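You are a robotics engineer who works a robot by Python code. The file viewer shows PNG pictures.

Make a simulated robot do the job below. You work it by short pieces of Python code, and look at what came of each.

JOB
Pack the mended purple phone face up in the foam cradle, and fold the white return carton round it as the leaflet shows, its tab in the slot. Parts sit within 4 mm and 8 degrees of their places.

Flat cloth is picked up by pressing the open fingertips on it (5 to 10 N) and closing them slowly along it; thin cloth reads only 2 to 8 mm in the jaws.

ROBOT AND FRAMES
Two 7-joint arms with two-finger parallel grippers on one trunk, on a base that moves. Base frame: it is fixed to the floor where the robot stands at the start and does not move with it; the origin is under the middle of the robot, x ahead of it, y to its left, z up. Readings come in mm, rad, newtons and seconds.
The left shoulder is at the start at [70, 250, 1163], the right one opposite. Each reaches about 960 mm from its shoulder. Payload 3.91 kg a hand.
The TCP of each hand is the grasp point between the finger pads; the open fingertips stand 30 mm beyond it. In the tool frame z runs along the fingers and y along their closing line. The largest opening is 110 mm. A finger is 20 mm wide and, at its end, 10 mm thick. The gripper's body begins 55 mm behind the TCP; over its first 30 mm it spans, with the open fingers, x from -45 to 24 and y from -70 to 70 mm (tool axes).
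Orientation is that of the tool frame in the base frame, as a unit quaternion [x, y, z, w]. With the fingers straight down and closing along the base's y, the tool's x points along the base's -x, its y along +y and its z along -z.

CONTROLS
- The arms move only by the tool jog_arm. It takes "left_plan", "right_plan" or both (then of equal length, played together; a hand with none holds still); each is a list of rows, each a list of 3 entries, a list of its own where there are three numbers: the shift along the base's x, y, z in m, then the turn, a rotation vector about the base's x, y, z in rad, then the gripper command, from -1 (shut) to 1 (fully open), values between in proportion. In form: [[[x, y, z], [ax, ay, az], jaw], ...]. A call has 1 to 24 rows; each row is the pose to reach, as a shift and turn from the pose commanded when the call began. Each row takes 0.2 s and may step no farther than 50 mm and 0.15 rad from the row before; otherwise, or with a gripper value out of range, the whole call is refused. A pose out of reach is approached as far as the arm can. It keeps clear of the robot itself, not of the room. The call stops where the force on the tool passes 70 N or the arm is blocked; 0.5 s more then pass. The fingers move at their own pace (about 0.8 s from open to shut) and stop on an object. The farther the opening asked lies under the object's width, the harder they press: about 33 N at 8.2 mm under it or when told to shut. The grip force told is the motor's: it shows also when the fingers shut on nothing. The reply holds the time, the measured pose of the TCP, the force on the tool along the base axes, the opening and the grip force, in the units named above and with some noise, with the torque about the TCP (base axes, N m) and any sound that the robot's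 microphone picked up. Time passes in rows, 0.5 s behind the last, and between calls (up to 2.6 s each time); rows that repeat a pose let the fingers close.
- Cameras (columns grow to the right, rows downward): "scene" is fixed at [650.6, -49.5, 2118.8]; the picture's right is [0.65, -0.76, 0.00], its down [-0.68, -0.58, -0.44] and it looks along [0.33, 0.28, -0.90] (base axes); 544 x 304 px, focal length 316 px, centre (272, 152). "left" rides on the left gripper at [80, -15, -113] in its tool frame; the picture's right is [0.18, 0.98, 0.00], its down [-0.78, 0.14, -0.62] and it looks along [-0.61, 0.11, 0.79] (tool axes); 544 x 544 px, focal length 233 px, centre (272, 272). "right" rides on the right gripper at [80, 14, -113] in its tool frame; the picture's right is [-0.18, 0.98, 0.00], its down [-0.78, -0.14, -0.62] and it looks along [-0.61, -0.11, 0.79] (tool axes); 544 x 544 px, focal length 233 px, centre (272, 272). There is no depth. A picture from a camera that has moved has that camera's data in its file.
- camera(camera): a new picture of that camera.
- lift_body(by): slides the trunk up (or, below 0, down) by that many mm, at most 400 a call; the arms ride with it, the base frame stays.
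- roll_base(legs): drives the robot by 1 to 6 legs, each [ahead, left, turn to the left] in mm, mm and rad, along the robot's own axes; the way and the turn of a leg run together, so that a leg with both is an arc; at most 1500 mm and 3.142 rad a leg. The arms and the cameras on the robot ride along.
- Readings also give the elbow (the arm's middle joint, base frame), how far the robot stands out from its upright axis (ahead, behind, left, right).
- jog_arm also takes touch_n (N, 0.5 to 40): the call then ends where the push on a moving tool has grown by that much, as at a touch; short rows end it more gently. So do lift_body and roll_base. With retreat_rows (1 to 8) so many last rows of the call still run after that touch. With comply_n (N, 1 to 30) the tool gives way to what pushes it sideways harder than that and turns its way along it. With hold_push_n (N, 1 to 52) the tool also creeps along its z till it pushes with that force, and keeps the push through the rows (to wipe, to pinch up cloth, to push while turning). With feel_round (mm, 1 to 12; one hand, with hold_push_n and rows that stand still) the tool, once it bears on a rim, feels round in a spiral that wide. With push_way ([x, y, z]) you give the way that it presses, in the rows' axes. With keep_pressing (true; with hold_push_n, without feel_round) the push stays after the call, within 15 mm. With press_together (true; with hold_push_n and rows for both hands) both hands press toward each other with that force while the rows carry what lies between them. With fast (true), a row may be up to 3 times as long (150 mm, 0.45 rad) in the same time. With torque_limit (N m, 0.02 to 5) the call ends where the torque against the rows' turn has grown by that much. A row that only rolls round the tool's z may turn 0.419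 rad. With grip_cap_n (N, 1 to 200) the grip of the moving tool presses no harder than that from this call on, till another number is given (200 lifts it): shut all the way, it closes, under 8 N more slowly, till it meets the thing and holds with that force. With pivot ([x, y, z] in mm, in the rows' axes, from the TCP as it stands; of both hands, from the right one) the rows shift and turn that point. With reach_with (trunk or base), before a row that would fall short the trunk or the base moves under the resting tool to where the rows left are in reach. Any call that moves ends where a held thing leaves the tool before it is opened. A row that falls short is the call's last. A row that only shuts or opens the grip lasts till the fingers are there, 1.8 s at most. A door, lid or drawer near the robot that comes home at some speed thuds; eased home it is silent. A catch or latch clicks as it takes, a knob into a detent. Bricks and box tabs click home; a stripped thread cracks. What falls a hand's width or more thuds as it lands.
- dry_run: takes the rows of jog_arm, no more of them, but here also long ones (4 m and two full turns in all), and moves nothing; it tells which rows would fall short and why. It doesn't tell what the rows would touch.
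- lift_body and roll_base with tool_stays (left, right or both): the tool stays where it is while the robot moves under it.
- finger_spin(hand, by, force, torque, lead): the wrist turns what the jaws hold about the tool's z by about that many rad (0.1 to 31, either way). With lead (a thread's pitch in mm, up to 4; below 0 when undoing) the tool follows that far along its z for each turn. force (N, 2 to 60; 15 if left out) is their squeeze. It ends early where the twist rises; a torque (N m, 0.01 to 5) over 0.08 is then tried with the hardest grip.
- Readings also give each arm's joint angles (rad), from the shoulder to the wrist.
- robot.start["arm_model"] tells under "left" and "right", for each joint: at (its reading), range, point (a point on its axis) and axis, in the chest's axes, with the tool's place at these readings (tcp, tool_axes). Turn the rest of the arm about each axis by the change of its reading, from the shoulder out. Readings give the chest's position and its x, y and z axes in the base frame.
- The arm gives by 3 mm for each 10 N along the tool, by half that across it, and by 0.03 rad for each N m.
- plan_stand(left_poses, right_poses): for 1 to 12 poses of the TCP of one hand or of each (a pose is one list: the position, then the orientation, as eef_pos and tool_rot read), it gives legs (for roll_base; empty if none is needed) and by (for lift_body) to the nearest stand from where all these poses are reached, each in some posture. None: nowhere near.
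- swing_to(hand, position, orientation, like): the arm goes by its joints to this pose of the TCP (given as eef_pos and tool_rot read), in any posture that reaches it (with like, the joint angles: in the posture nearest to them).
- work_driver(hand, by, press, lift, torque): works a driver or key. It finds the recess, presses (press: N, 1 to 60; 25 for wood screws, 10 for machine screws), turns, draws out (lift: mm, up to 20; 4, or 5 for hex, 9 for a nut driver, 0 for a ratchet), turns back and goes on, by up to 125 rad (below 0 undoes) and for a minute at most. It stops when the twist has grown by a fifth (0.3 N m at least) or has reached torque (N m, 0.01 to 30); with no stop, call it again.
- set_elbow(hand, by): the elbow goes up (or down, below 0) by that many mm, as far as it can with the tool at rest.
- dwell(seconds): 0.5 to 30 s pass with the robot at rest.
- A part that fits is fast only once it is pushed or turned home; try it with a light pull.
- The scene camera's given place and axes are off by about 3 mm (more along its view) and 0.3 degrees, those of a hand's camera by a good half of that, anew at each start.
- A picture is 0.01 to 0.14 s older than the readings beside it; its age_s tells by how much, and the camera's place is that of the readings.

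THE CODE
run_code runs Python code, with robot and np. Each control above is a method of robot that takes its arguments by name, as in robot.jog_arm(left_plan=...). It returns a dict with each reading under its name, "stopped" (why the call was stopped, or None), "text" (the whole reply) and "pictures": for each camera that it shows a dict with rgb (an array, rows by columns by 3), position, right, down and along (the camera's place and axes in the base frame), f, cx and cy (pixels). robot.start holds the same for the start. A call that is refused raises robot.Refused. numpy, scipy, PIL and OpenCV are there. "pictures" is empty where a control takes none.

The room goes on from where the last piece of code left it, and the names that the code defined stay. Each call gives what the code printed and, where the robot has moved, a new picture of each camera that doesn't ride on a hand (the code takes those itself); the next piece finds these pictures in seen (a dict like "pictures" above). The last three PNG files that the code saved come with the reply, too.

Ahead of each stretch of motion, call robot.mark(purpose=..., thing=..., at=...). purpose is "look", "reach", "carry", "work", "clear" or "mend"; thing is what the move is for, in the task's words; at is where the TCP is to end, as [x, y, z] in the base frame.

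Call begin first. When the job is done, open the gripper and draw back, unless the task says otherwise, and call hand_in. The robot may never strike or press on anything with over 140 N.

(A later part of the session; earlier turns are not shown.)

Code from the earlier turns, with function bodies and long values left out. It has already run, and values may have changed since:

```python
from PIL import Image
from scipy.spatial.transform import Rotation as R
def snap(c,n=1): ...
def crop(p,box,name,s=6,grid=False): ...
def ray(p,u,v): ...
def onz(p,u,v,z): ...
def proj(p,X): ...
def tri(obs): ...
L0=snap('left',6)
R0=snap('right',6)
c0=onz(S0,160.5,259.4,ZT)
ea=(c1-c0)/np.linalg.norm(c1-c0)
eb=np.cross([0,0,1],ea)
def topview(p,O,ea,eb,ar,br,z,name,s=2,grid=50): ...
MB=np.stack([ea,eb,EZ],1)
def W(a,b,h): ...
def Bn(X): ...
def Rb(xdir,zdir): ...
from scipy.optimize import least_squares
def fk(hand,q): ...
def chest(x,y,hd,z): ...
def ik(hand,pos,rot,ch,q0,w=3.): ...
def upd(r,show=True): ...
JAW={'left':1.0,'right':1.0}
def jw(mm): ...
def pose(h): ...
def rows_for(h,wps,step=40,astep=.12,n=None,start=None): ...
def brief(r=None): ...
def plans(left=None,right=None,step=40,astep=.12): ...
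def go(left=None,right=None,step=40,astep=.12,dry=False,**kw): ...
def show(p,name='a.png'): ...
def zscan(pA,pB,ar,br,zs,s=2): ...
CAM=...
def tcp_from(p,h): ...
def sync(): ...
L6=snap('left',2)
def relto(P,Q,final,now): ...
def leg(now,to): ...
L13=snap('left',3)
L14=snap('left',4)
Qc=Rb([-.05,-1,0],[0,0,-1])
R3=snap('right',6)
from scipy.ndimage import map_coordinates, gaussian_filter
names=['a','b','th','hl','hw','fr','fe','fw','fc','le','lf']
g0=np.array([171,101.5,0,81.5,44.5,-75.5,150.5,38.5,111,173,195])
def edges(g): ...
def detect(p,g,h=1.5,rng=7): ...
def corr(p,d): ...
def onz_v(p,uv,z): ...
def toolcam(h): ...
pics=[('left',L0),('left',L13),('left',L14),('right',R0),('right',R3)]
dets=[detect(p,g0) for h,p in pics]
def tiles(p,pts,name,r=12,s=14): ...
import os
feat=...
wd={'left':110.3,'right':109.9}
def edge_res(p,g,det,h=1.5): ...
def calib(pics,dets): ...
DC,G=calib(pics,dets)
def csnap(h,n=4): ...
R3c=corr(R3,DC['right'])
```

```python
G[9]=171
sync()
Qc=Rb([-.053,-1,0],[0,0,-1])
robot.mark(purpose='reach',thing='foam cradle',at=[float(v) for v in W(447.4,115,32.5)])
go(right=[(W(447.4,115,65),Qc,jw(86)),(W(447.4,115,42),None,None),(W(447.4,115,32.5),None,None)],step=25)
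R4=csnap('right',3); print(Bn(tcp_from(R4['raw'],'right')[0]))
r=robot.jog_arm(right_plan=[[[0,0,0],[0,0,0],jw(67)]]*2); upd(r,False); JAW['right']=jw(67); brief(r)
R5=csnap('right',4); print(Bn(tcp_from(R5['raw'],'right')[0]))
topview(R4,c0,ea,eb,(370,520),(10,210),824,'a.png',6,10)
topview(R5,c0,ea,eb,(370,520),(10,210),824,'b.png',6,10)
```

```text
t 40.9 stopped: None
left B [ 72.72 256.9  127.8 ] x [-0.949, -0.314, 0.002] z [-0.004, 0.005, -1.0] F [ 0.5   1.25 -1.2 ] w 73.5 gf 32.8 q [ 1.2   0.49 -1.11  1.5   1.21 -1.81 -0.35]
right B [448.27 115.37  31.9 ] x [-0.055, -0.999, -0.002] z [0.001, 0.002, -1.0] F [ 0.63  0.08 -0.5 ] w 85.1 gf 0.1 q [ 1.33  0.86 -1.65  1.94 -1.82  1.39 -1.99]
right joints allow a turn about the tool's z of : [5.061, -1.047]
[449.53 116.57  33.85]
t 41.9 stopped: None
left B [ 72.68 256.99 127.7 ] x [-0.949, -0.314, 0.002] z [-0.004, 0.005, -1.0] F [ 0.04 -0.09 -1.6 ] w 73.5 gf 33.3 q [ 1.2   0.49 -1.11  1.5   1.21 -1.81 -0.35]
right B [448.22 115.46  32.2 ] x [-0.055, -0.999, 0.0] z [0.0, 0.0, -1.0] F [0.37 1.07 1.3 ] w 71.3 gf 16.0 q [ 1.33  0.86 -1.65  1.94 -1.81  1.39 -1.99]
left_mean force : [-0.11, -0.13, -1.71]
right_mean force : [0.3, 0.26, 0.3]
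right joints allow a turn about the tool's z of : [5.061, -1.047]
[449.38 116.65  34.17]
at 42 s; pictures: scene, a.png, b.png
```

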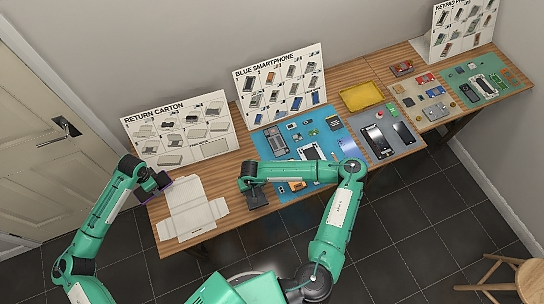

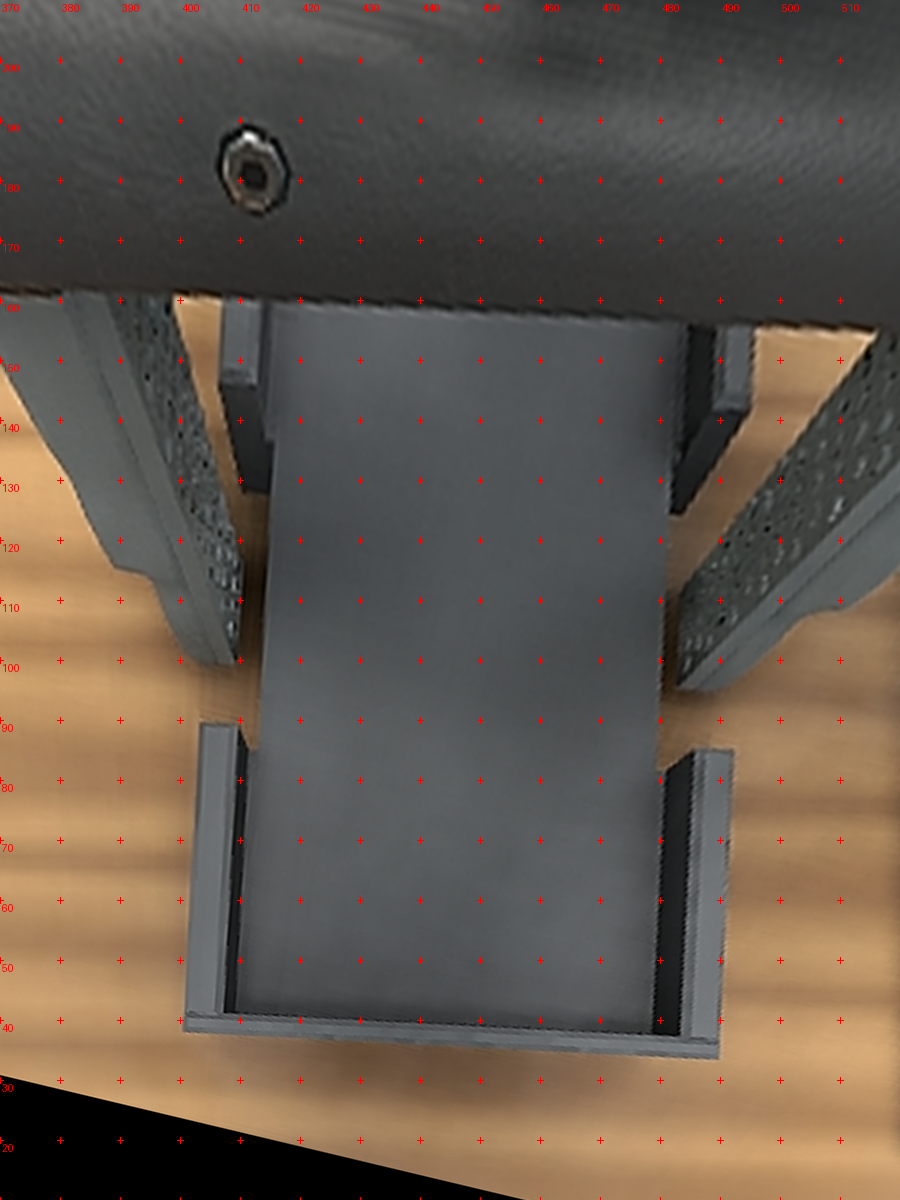

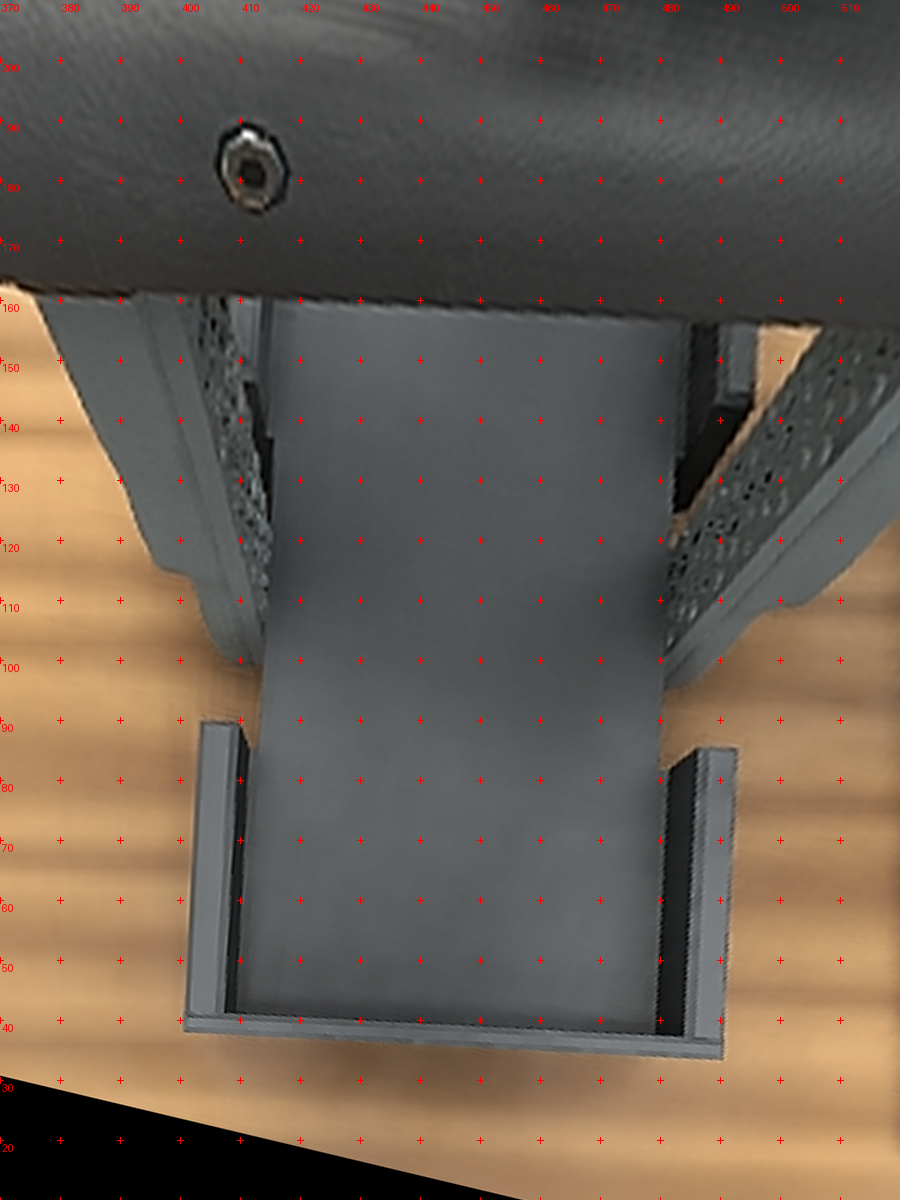

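```python
sync()
QA=Rb([-1,0,0],[0,0,-1])
Qm=Rb([-.25,-1,0],[0,0,-1])
kw=dict(right=[(W(447,116,44),None,None),(W(425,114,62),Qm,None),(W(200,104,62),Rb([-1,-.1,0],[0,0,-1]),None),(W(172.6,102.6,44),QA,None)],step=28,astep=.14)
go(dry=True,**kw)
robot.mark(purpose='carry',thing='foam cradle',at=[float(v) for v in W(172.6,102.6,35.7)])
go(**kw)
R6=csnap('right',4); print(Bn(tcp_from(R6['raw'],'right')[0]),Bn(R6['position']))
show(R6,'a.png')
hh=Bn(tcp_from(R6['raw'],'right')[0])[2]-34.2+26
topview(R6,c0,ea,eb,(60,230),(20,180),800+hh,'b.png',6,10)
topview(R6,c0,ea,eb,(60,230),(20,180),801.5,'c.png',6,10)
```

```text
14 rows; every row is in reach
t 45.8 stopped: None
left B [ 71.56 256.99 127.5 ] x [-0.949, -0.314, 0.0] z [-0.002, 0.006, -1.0] F [ 0.31 -0.41 -1.8 ] w 73.5 gf 33.0 q [ 1.2   0.49 -1.11  1.5   1.21 -1.81 -0.35]
right B [170.42 101.09  40.1 ] x [-1.0, -0.001, -0.002] z [0.002, -0.001, -1.0] F [0.01 1.34 1.  ] w 71.3 gf 16.7 q [ 1.26  0.21 -1.55  1.7  -1.88  1.56 -0.1 ]
right joints allow a turn about the tool's z of : [3.316, -2.793]
[170.9  101.52  42.39] [ 94.34 117.06 150.48]
at 46 s; pictures: scene, a.png, b.png, c.png
```

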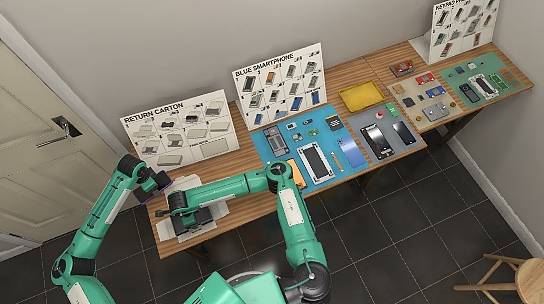

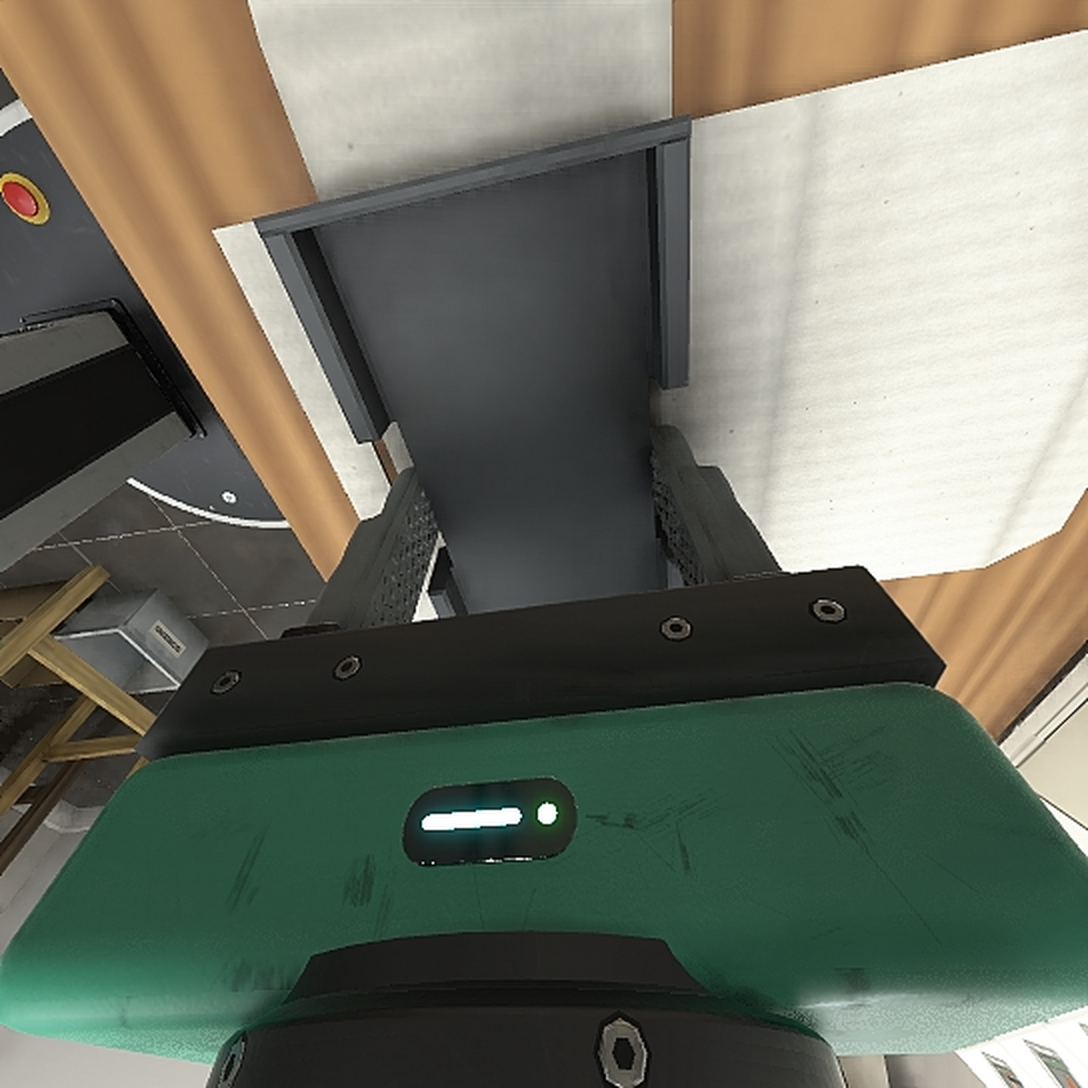

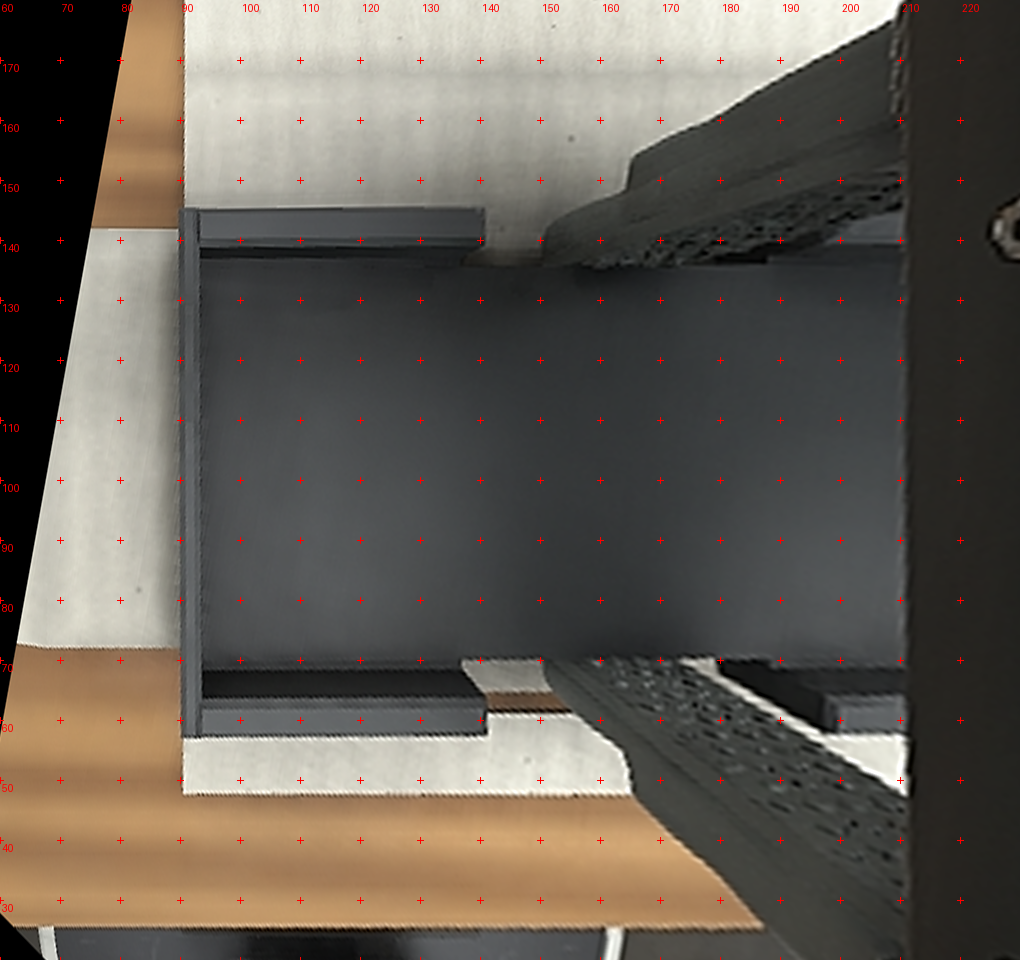

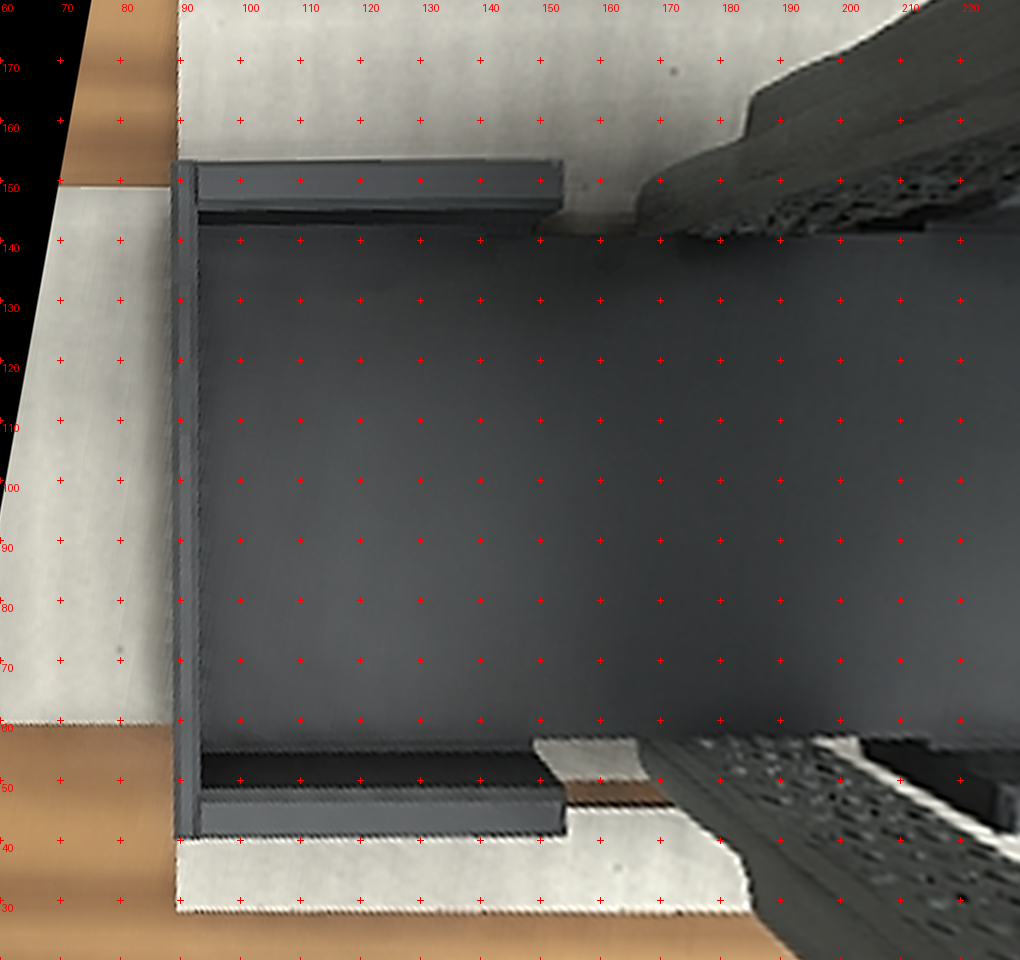

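```python
R7=csnap('right',4); print(Bn(tcp_from(R7['raw'],'right')[0]),Bn(R7['position']))
L15=csnap('left',4)
def fitpose(ps,g=None,rng=7):
    g=G.copy() if g is None else g.copy(); ds=[detect(p,g,rng=rng) for p in ps]
    def f(x):
        gg=g.copy();gg[:3]=x
        return np.concatenate([edge_res(p,gg,d,1.6) for p,d in zip(ps,ds) if len(d)])
    s=least_squares(f,g[:3],loss='soft_l1',f_scale=.5,x_scale=[1,1,.01])
    print('pose',s.x[:2],'deg',round(np.degrees(s.x[2]),2),'n',[len(d) for d in ds],'rms',round(s.fun.std(),2)); g[:3]=s.x; return g
fitpose([R7]);fitpose([L15])
topview(R7,c0,ea,eb,(60,230),(20,180),801.5,'c.png',6,10)
show(L15)
```

```text
[170.9  101.52  42.39] [ 94.34 117.06 150.48]
pose [170.44 103.01] deg -0.21 n [55] rms 0.94
pose [170.83 101.16] deg -0.19 n [33] rms 0.11
at 46 s; pictures: c.png, a.png
```

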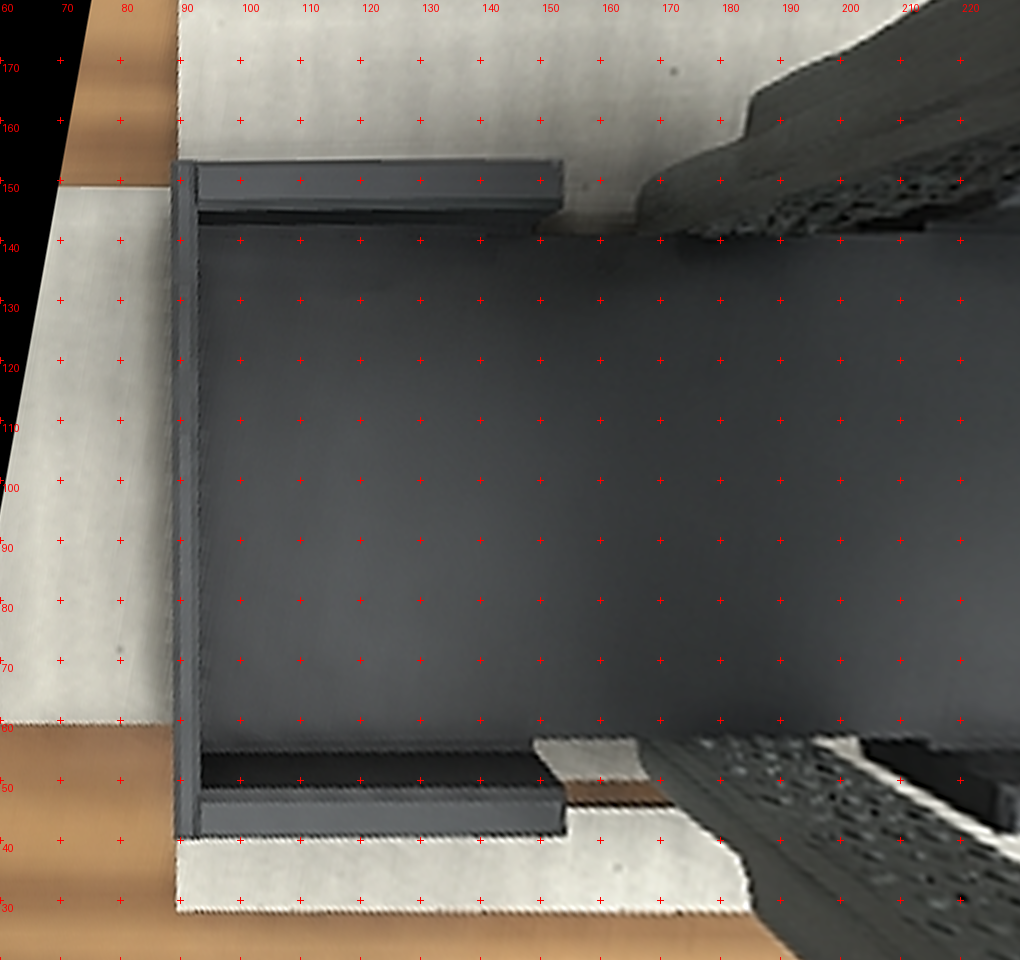

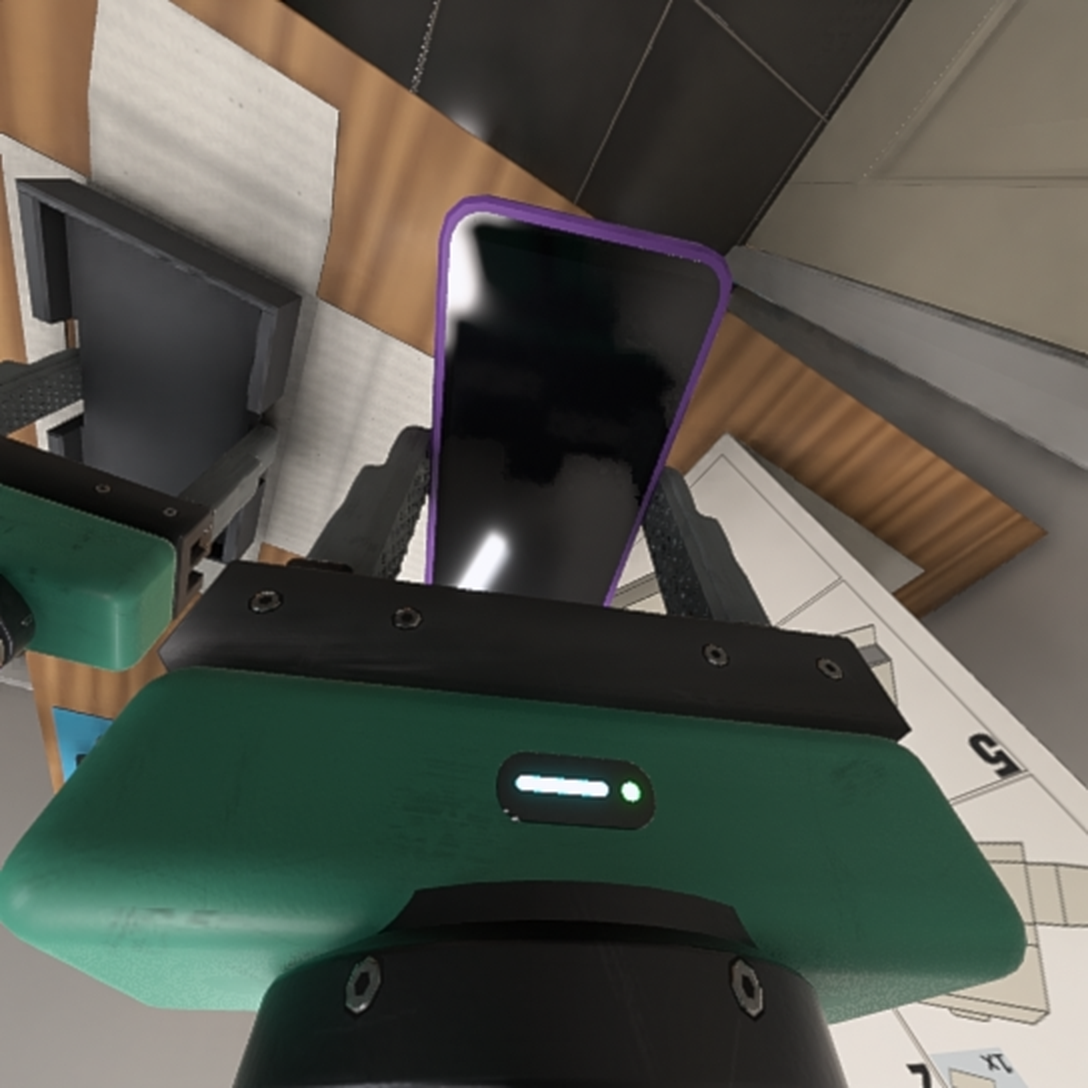

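```python
def rel(h,pts,jaw=None,rot=(0,0,0),**kw):
    """pts: shifts in bench axes (mm)"""
    j=JAW[h] if jaw is None else jaw
    rows=[[[float(v) for v in MB@np.array(d[:3],float)/1000],[float(v) for v in MB@np.array(rot,float)*min(1,(i+1)/min(2,len(pts)))],float(d[3] if len(d)>3 else j)] for i,d in enumerate(pts)]
    r=robot.jog_arm(**{h+'_plan':rows},**kw); upd(r,False); JAW[h]=rows[-1][2]; brief(r); return r
rel('right',[(.6,1.5,-1),(1,2.6,-2),(1,2.6,-3)],rot=(0,0,-.007))
R8=csnap('right',4); print(Bn(tcp_from(R8['raw'],'right')[0]),Bn(R8['position']))
hh=Bn(tcp_from(R8['raw'],'right')[0])[2]-34.2+26
topview(R8,c0,ea,eb,(60,230),(20,180),800+hh,'b.png',6,10)
topview(R8,c0,ea,eb,(60,230),(20,180),803.5,'c.png',6,10)
```

```text
t 46.5 stopped: None
left B [ 71.65 257.04 127.5 ] x [-0.949, -0.314, 0.0] z [-0.002, 0.006, -1.0] F [ 0.98 -0.19 -2.2 ] w 73.5 gf 32.9 q [ 1.2   0.49 -1.11  1.5   1.21 -1.81 -0.35]
right B [171.65 103.14  38.8 ] x [-1.0, 0.009, -0.003] z [0.003, -0.003, -1.0] F [ 0.18 -0.36 -0.2 ] w 71.3 gf 16.4 q [ 1.26  0.21 -1.55  1.69 -1.88  1.56 -0.1 ]
right joints allow a turn about the tool's z of : [3.316, -2.793]
[173.66 103.61  40.31] [ 97.28 120.12 148.38]
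at 47 s; pictures: scene, b.png, c.png
```

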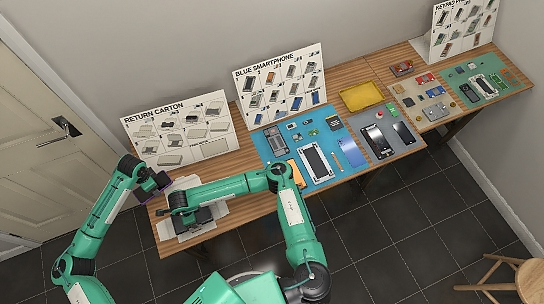

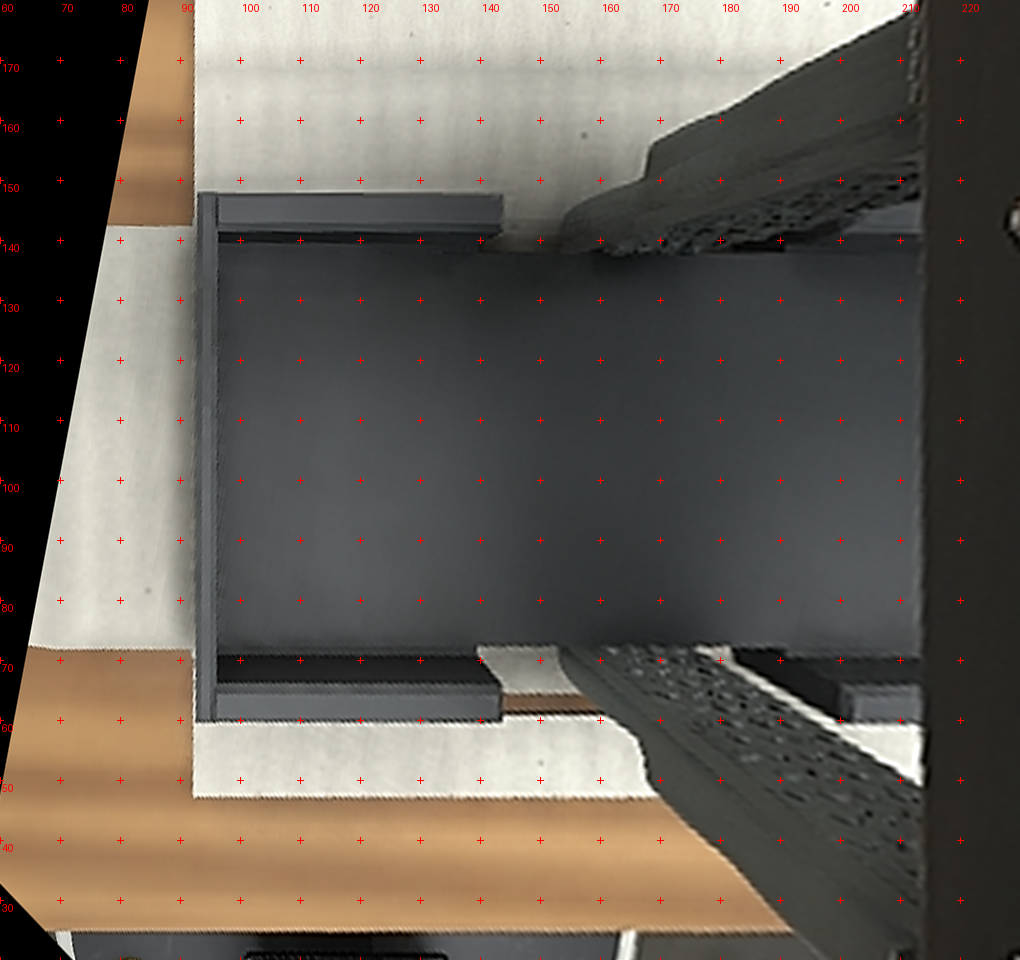

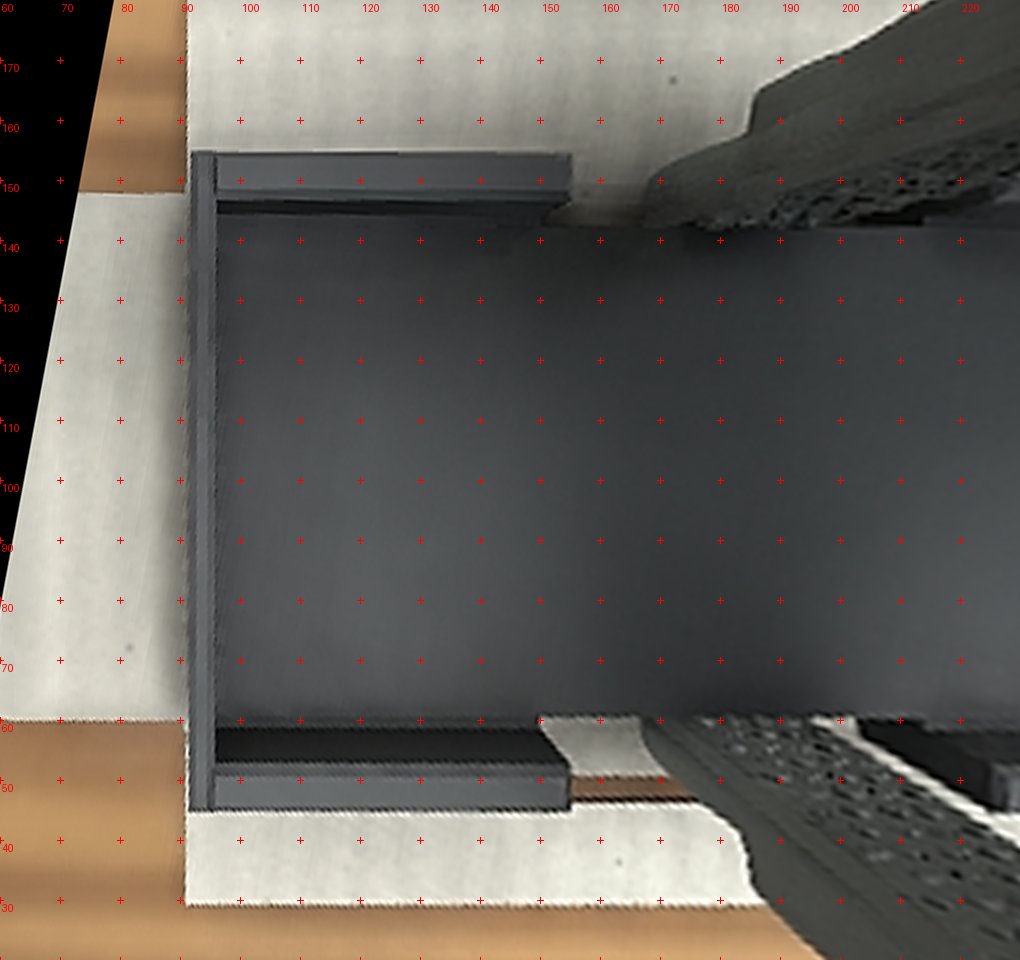

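```python
rel('right',[(0,0,-z) for z in [1.5,3,4,5,6,7,8,9,10]],touch_n=2.5)
R9=csnap('right',4); print(Bn(tcp_from(R9['raw'],'right')[0]),Bn(R9['position']))
hh=Bn(tcp_from(R9['raw'],'right')[0])[2]-34.2+26
topview(R9,c0,ea,eb,(60,230),(20,180),800+hh,'b.png',6,10)
topview(R9,c0,ea,eb,(60,230),(20,180),803.5,'c.png',6,10)
```

```text
t 48.3 stopped: stopped in row 7 (right hand): the force on the tool changed by as much as was asked; the commanded pose now lies on the row's line, as far along as the tool got
left B [ 71.7  256.95 127.4 ] x [-0.949, -0.314, 0.0] z [-0.002, 0.006, -1.0] F [-0.76 -0.04 -0.8 ] w 73.5 gf 32.9 q [ 1.2   0.49 -1.11  1.5   1.21 -1.81 -0.35]
right B [172.53 102.23  32.8 ] x [-1.0, 0.004, -0.0] z [0.0, -0.002, -1.0] F [-0.35  0.49  0.1 ] w 71.3 gf 16.3 q [ 1.25  0.21 -1.56  1.69 -1.89  1.55 -0.11]
right joints allow a turn about the tool's z of : [3.316, -2.793]
stopped in row 7 (right hand) : the force on the tool changed by as much as was asked; the commanded pose now lies on the row's line, as far along as the tool got
[172.67 102.48  35.62] [ 96.5  118.76 143.87]
at 48 s; pictures: scene, b.png, c.png
```

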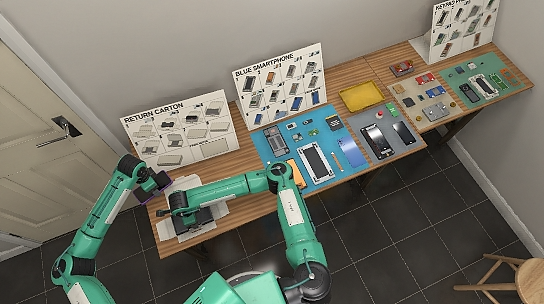

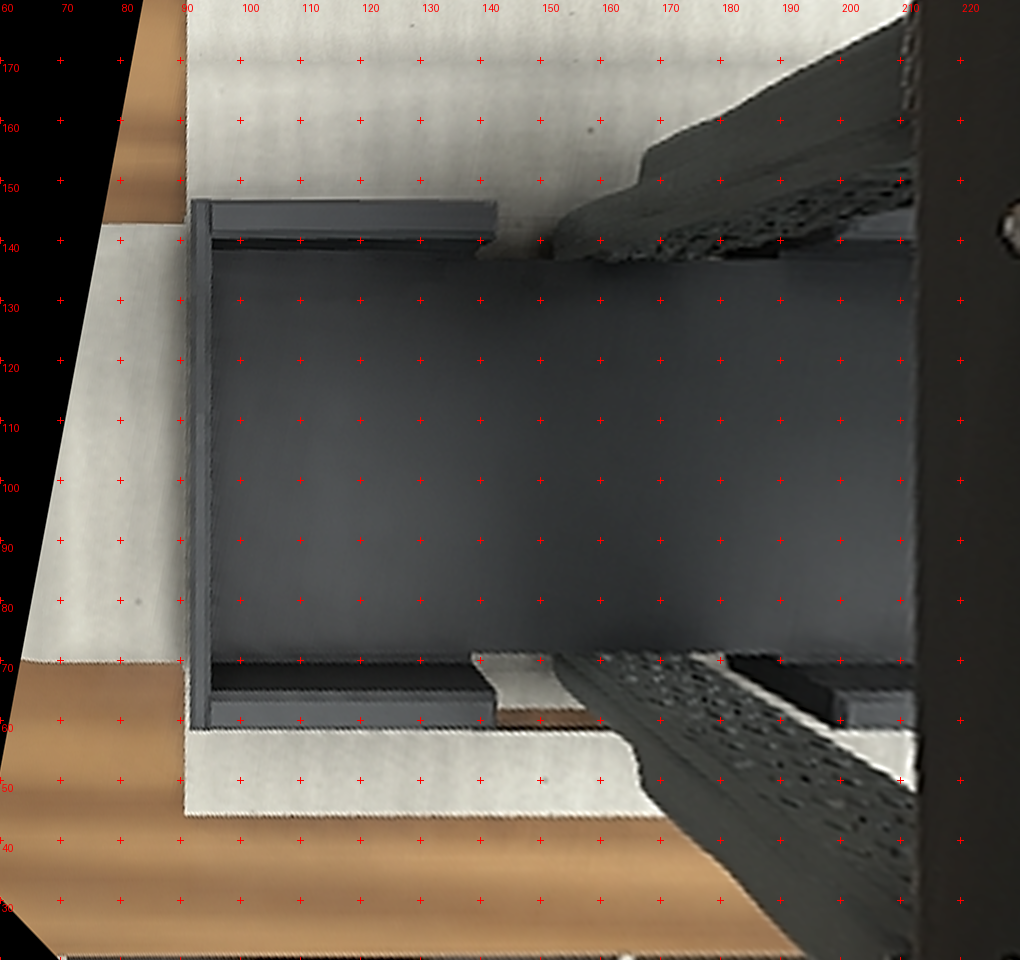

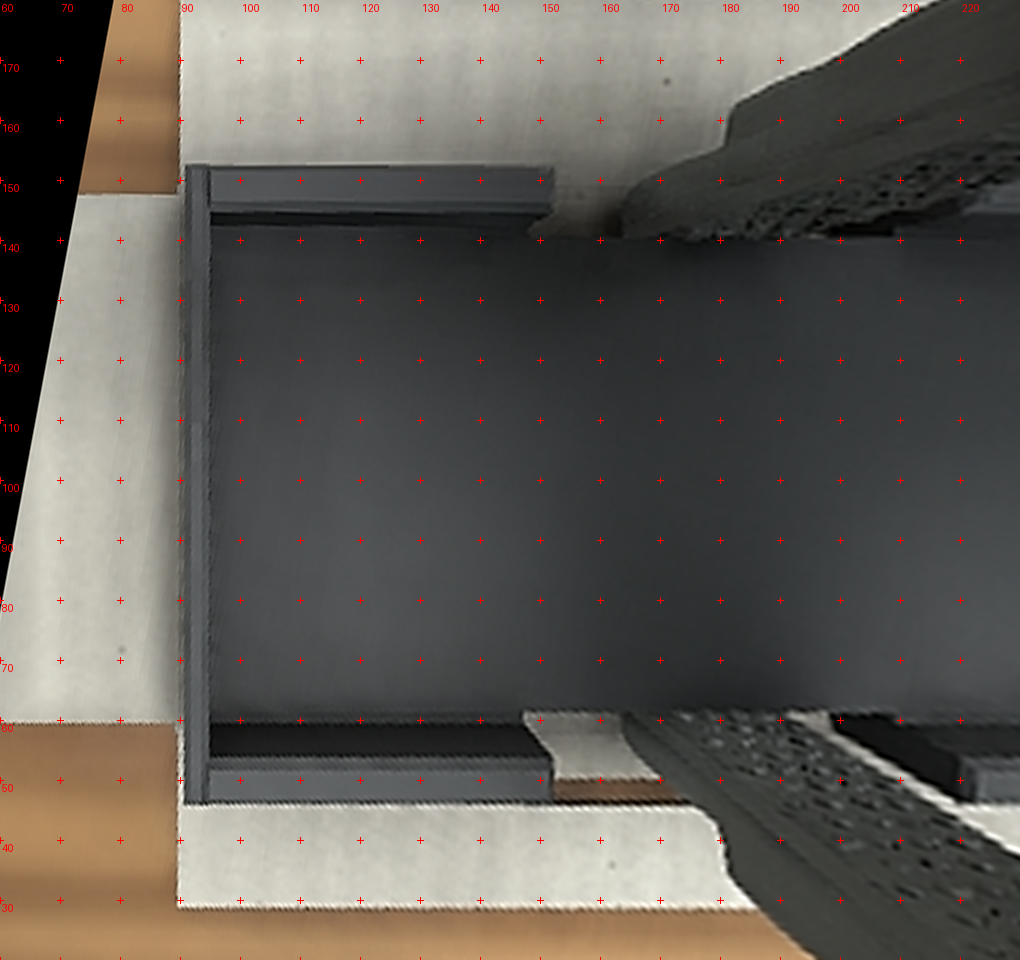

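```python
robot.mark(purpose='clear',thing='foam cradle',at=[float(v) for v in W(355,103,85)])
rel('right',[(-.2,.7,0,jw(67)),(-.2,.7,0,jw(67)),(-.2,.7,0,jw(90))])
sync()
go(right=[(W(172.5,103,70),None,None),(W(195,103,85),QA,None),(W(355,103,85),QA,jw(102))],step=36)
sync()
robot.mark(purpose='carry',thing='purple phone',at=[float(v) for v in W(171,102.6,43)])
go(left=[(W(165,112,78),QA,None),(W(171,102.6,68),QA,None)],step=26)
L16=csnap('left',4); P=Bn(tcp_from(L16['raw'],'left')[0]); print(P,Bn(L16['position']))
fitpose([L16])
topview(L16,c0,ea,eb,(60,230),(20,180),800+P[2]-30+9,'a.png',6,10)
topview(L16,c0,ea,eb,(60,230),(20,180),826,'b.png',6,10)
topview(corr(L6,DC['left']),c0,ea,eb,(1080,1280),(400,560),809,'c.png',6,10)
```

```text
t 49.2 stopped: None
left B [ 71.65 257.04 127.5 ] x [-0.949, -0.314, 0.0] z [-0.002, 0.006, -1.0] F [ 0.68  1.11 -2.7 ] w 73.5 gf 33.2 q [ 1.2   0.49 -1.11  1.5   1.21 -1.81 -0.35]
right B [172.82 104.6   33.4 ] x [-1.0, 0.004, -0.003] z [0.003, -0.003, -1.0] F [-0.5  -0.58 -0.4 ] w 89.9 gf 0.0 q [ 1.25  0.21 -1.56  1.68 -1.89  1.55 -0.11]
left_mean force : [0.08, -0.35, -2.2]
right_mean force : [-0.18, -0.08, 0.27]
right joints allow a turn about the tool's z of : [3.316, -2.793]
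t 51.2 stopped: None
left B [ 71.88 257.26 127.3 ] x [-0.949, -0.314, 0.002] z [-0.004, 0.005, -1.0] F [ 0.18  0.09 -2.2 ] w 73.5 gf 33.0 q [ 1.2   0.49 -1.11  1.5   1.21 -1.81 -0.35]
right B [357.   105.96  83.5 ] x [-1.0, -0.004, 0.002] z [-0.002, -0.0, -1.0] F [-0.67 -0.22 -0.3 ] w 102.1 gf 0.1 q [ 1.3   0.67 -1.48  1.97 -1.8   1.58 -0.3 ]
right joints allow a turn about the tool's z of : [3.491, -2.618]
t 53.9 stopped: None
left B [168.8  105.31  66.6 ] x [-1.0, 0.001, -0.002] z [0.002, -0.001, -1.0] F [-0.22  0.23 -1.6 ] w 73.5 gf 32.9 q [ 1.09  0.45 -1.28  1.88  1.18 -1.75 -0.22]
right B [357.36 105.69  83.5 ] x [-1.0, -0.004, 0.002] z [-0.002, -0.0, -1.0] F [-0.04  0.54 -0.3 ] w 102.1 gf 0.1 q [ 1.3   0.67 -1.48  1.97 -1.8   1.58 -0.3 ]
left joints allow a turn about the tool's z of : [2.793, -3.316]
[171.29 105.15  67.65] [ 91.96  91.14 180.02]
pose [171.96 103.35] deg -0.47 n [56] rms 0.13
at 54 s; pictures: scene, a.png, b.png, c.png
```

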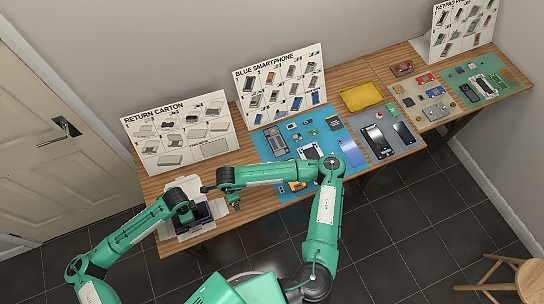

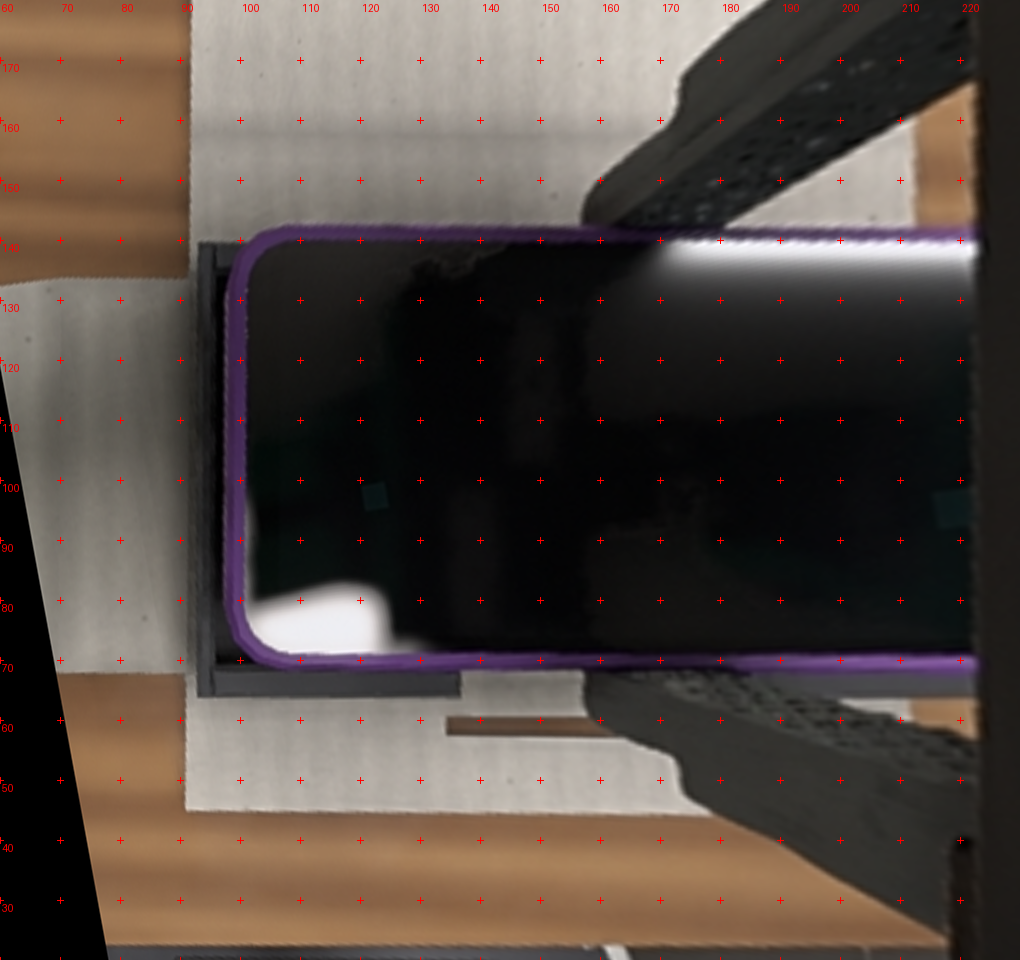

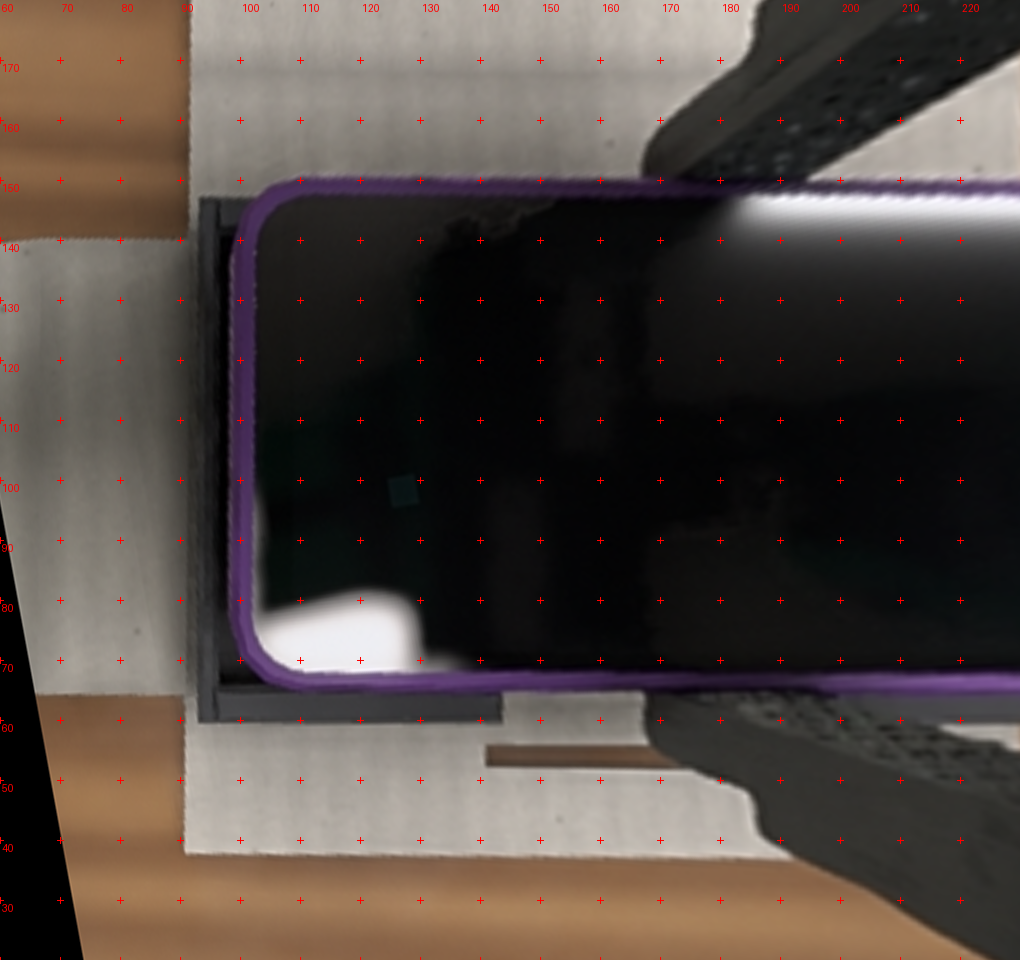

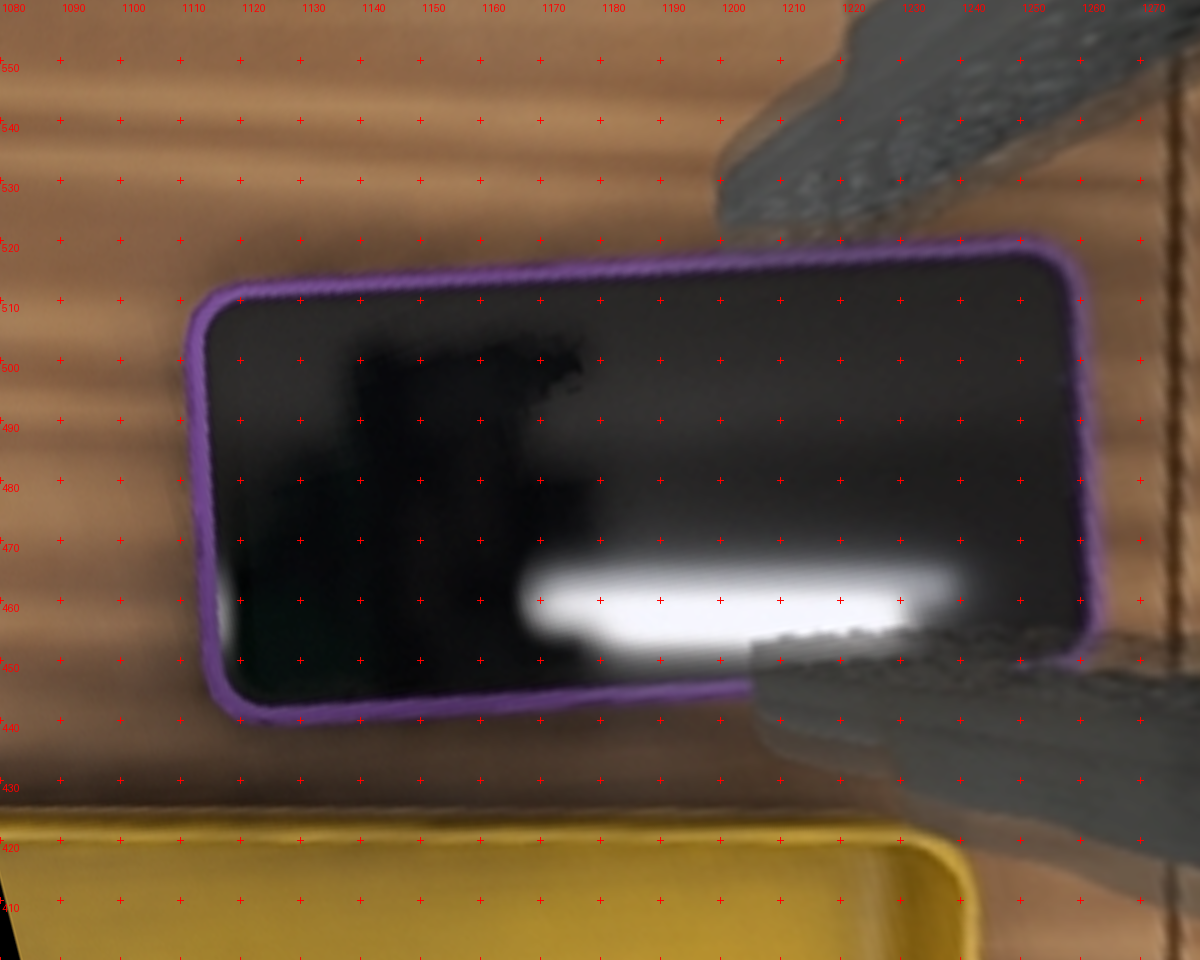

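```python
rel('left',[(0,-1,-3),(0,-2,-6),(0,-2.2,-8)],rot=(0,0,-.004))
L17=csnap('left',4); P=Bn(tcp_from(L17['raw'],'left')[0]); print(P,Bn(L17['position']))
fitpose([L17])
def gam(p,g=.6):
    q=dict(p);q['rgb']=(255*(p['rgb']/255.)**g).astype(np.uint8);return q
topview(gam(L17),c0,ea,eb,(70,190),(40,160),800+P[2]-30+9,'a.png',8,10)
topview(gam(L17),c0,ea,eb,(70,190),(40,160),826,'b.png',8,10)
R10=csnap('right',4);show(R10,'c.png')
```

```text
t 54.9 stopped: None
left B [169.01 103.07  60.  ] x [-1.0, -0.001, -0.002] z [0.002, -0.001, -1.0] F [ 0.04 -0.31 -0.9 ] w 73.5 gf 33.1 q [ 1.08  0.45 -1.29  1.89  1.16 -1.74 -0.22]
right B [357.45 105.73  83.5 ] x [-1.0, -0.004, 0.002] z [-0.002, -0.0, -1.0] F [ 0.32  0.49 -0.5 ] w 102.1 gf 0.0 q [ 1.3   0.67 -1.48  1.97 -1.8   1.58 -0.3 ]
left joints allow a turn about the tool's z of : [2.793, -3.316]
[169.83 102.63  60.  ] [ 90.6   88.47 172.42]
pose [170.66 103.47] deg -0.49 n [28] rms 0.11
at 55 s; pictures: scene, a.png, b.png, c.png
```

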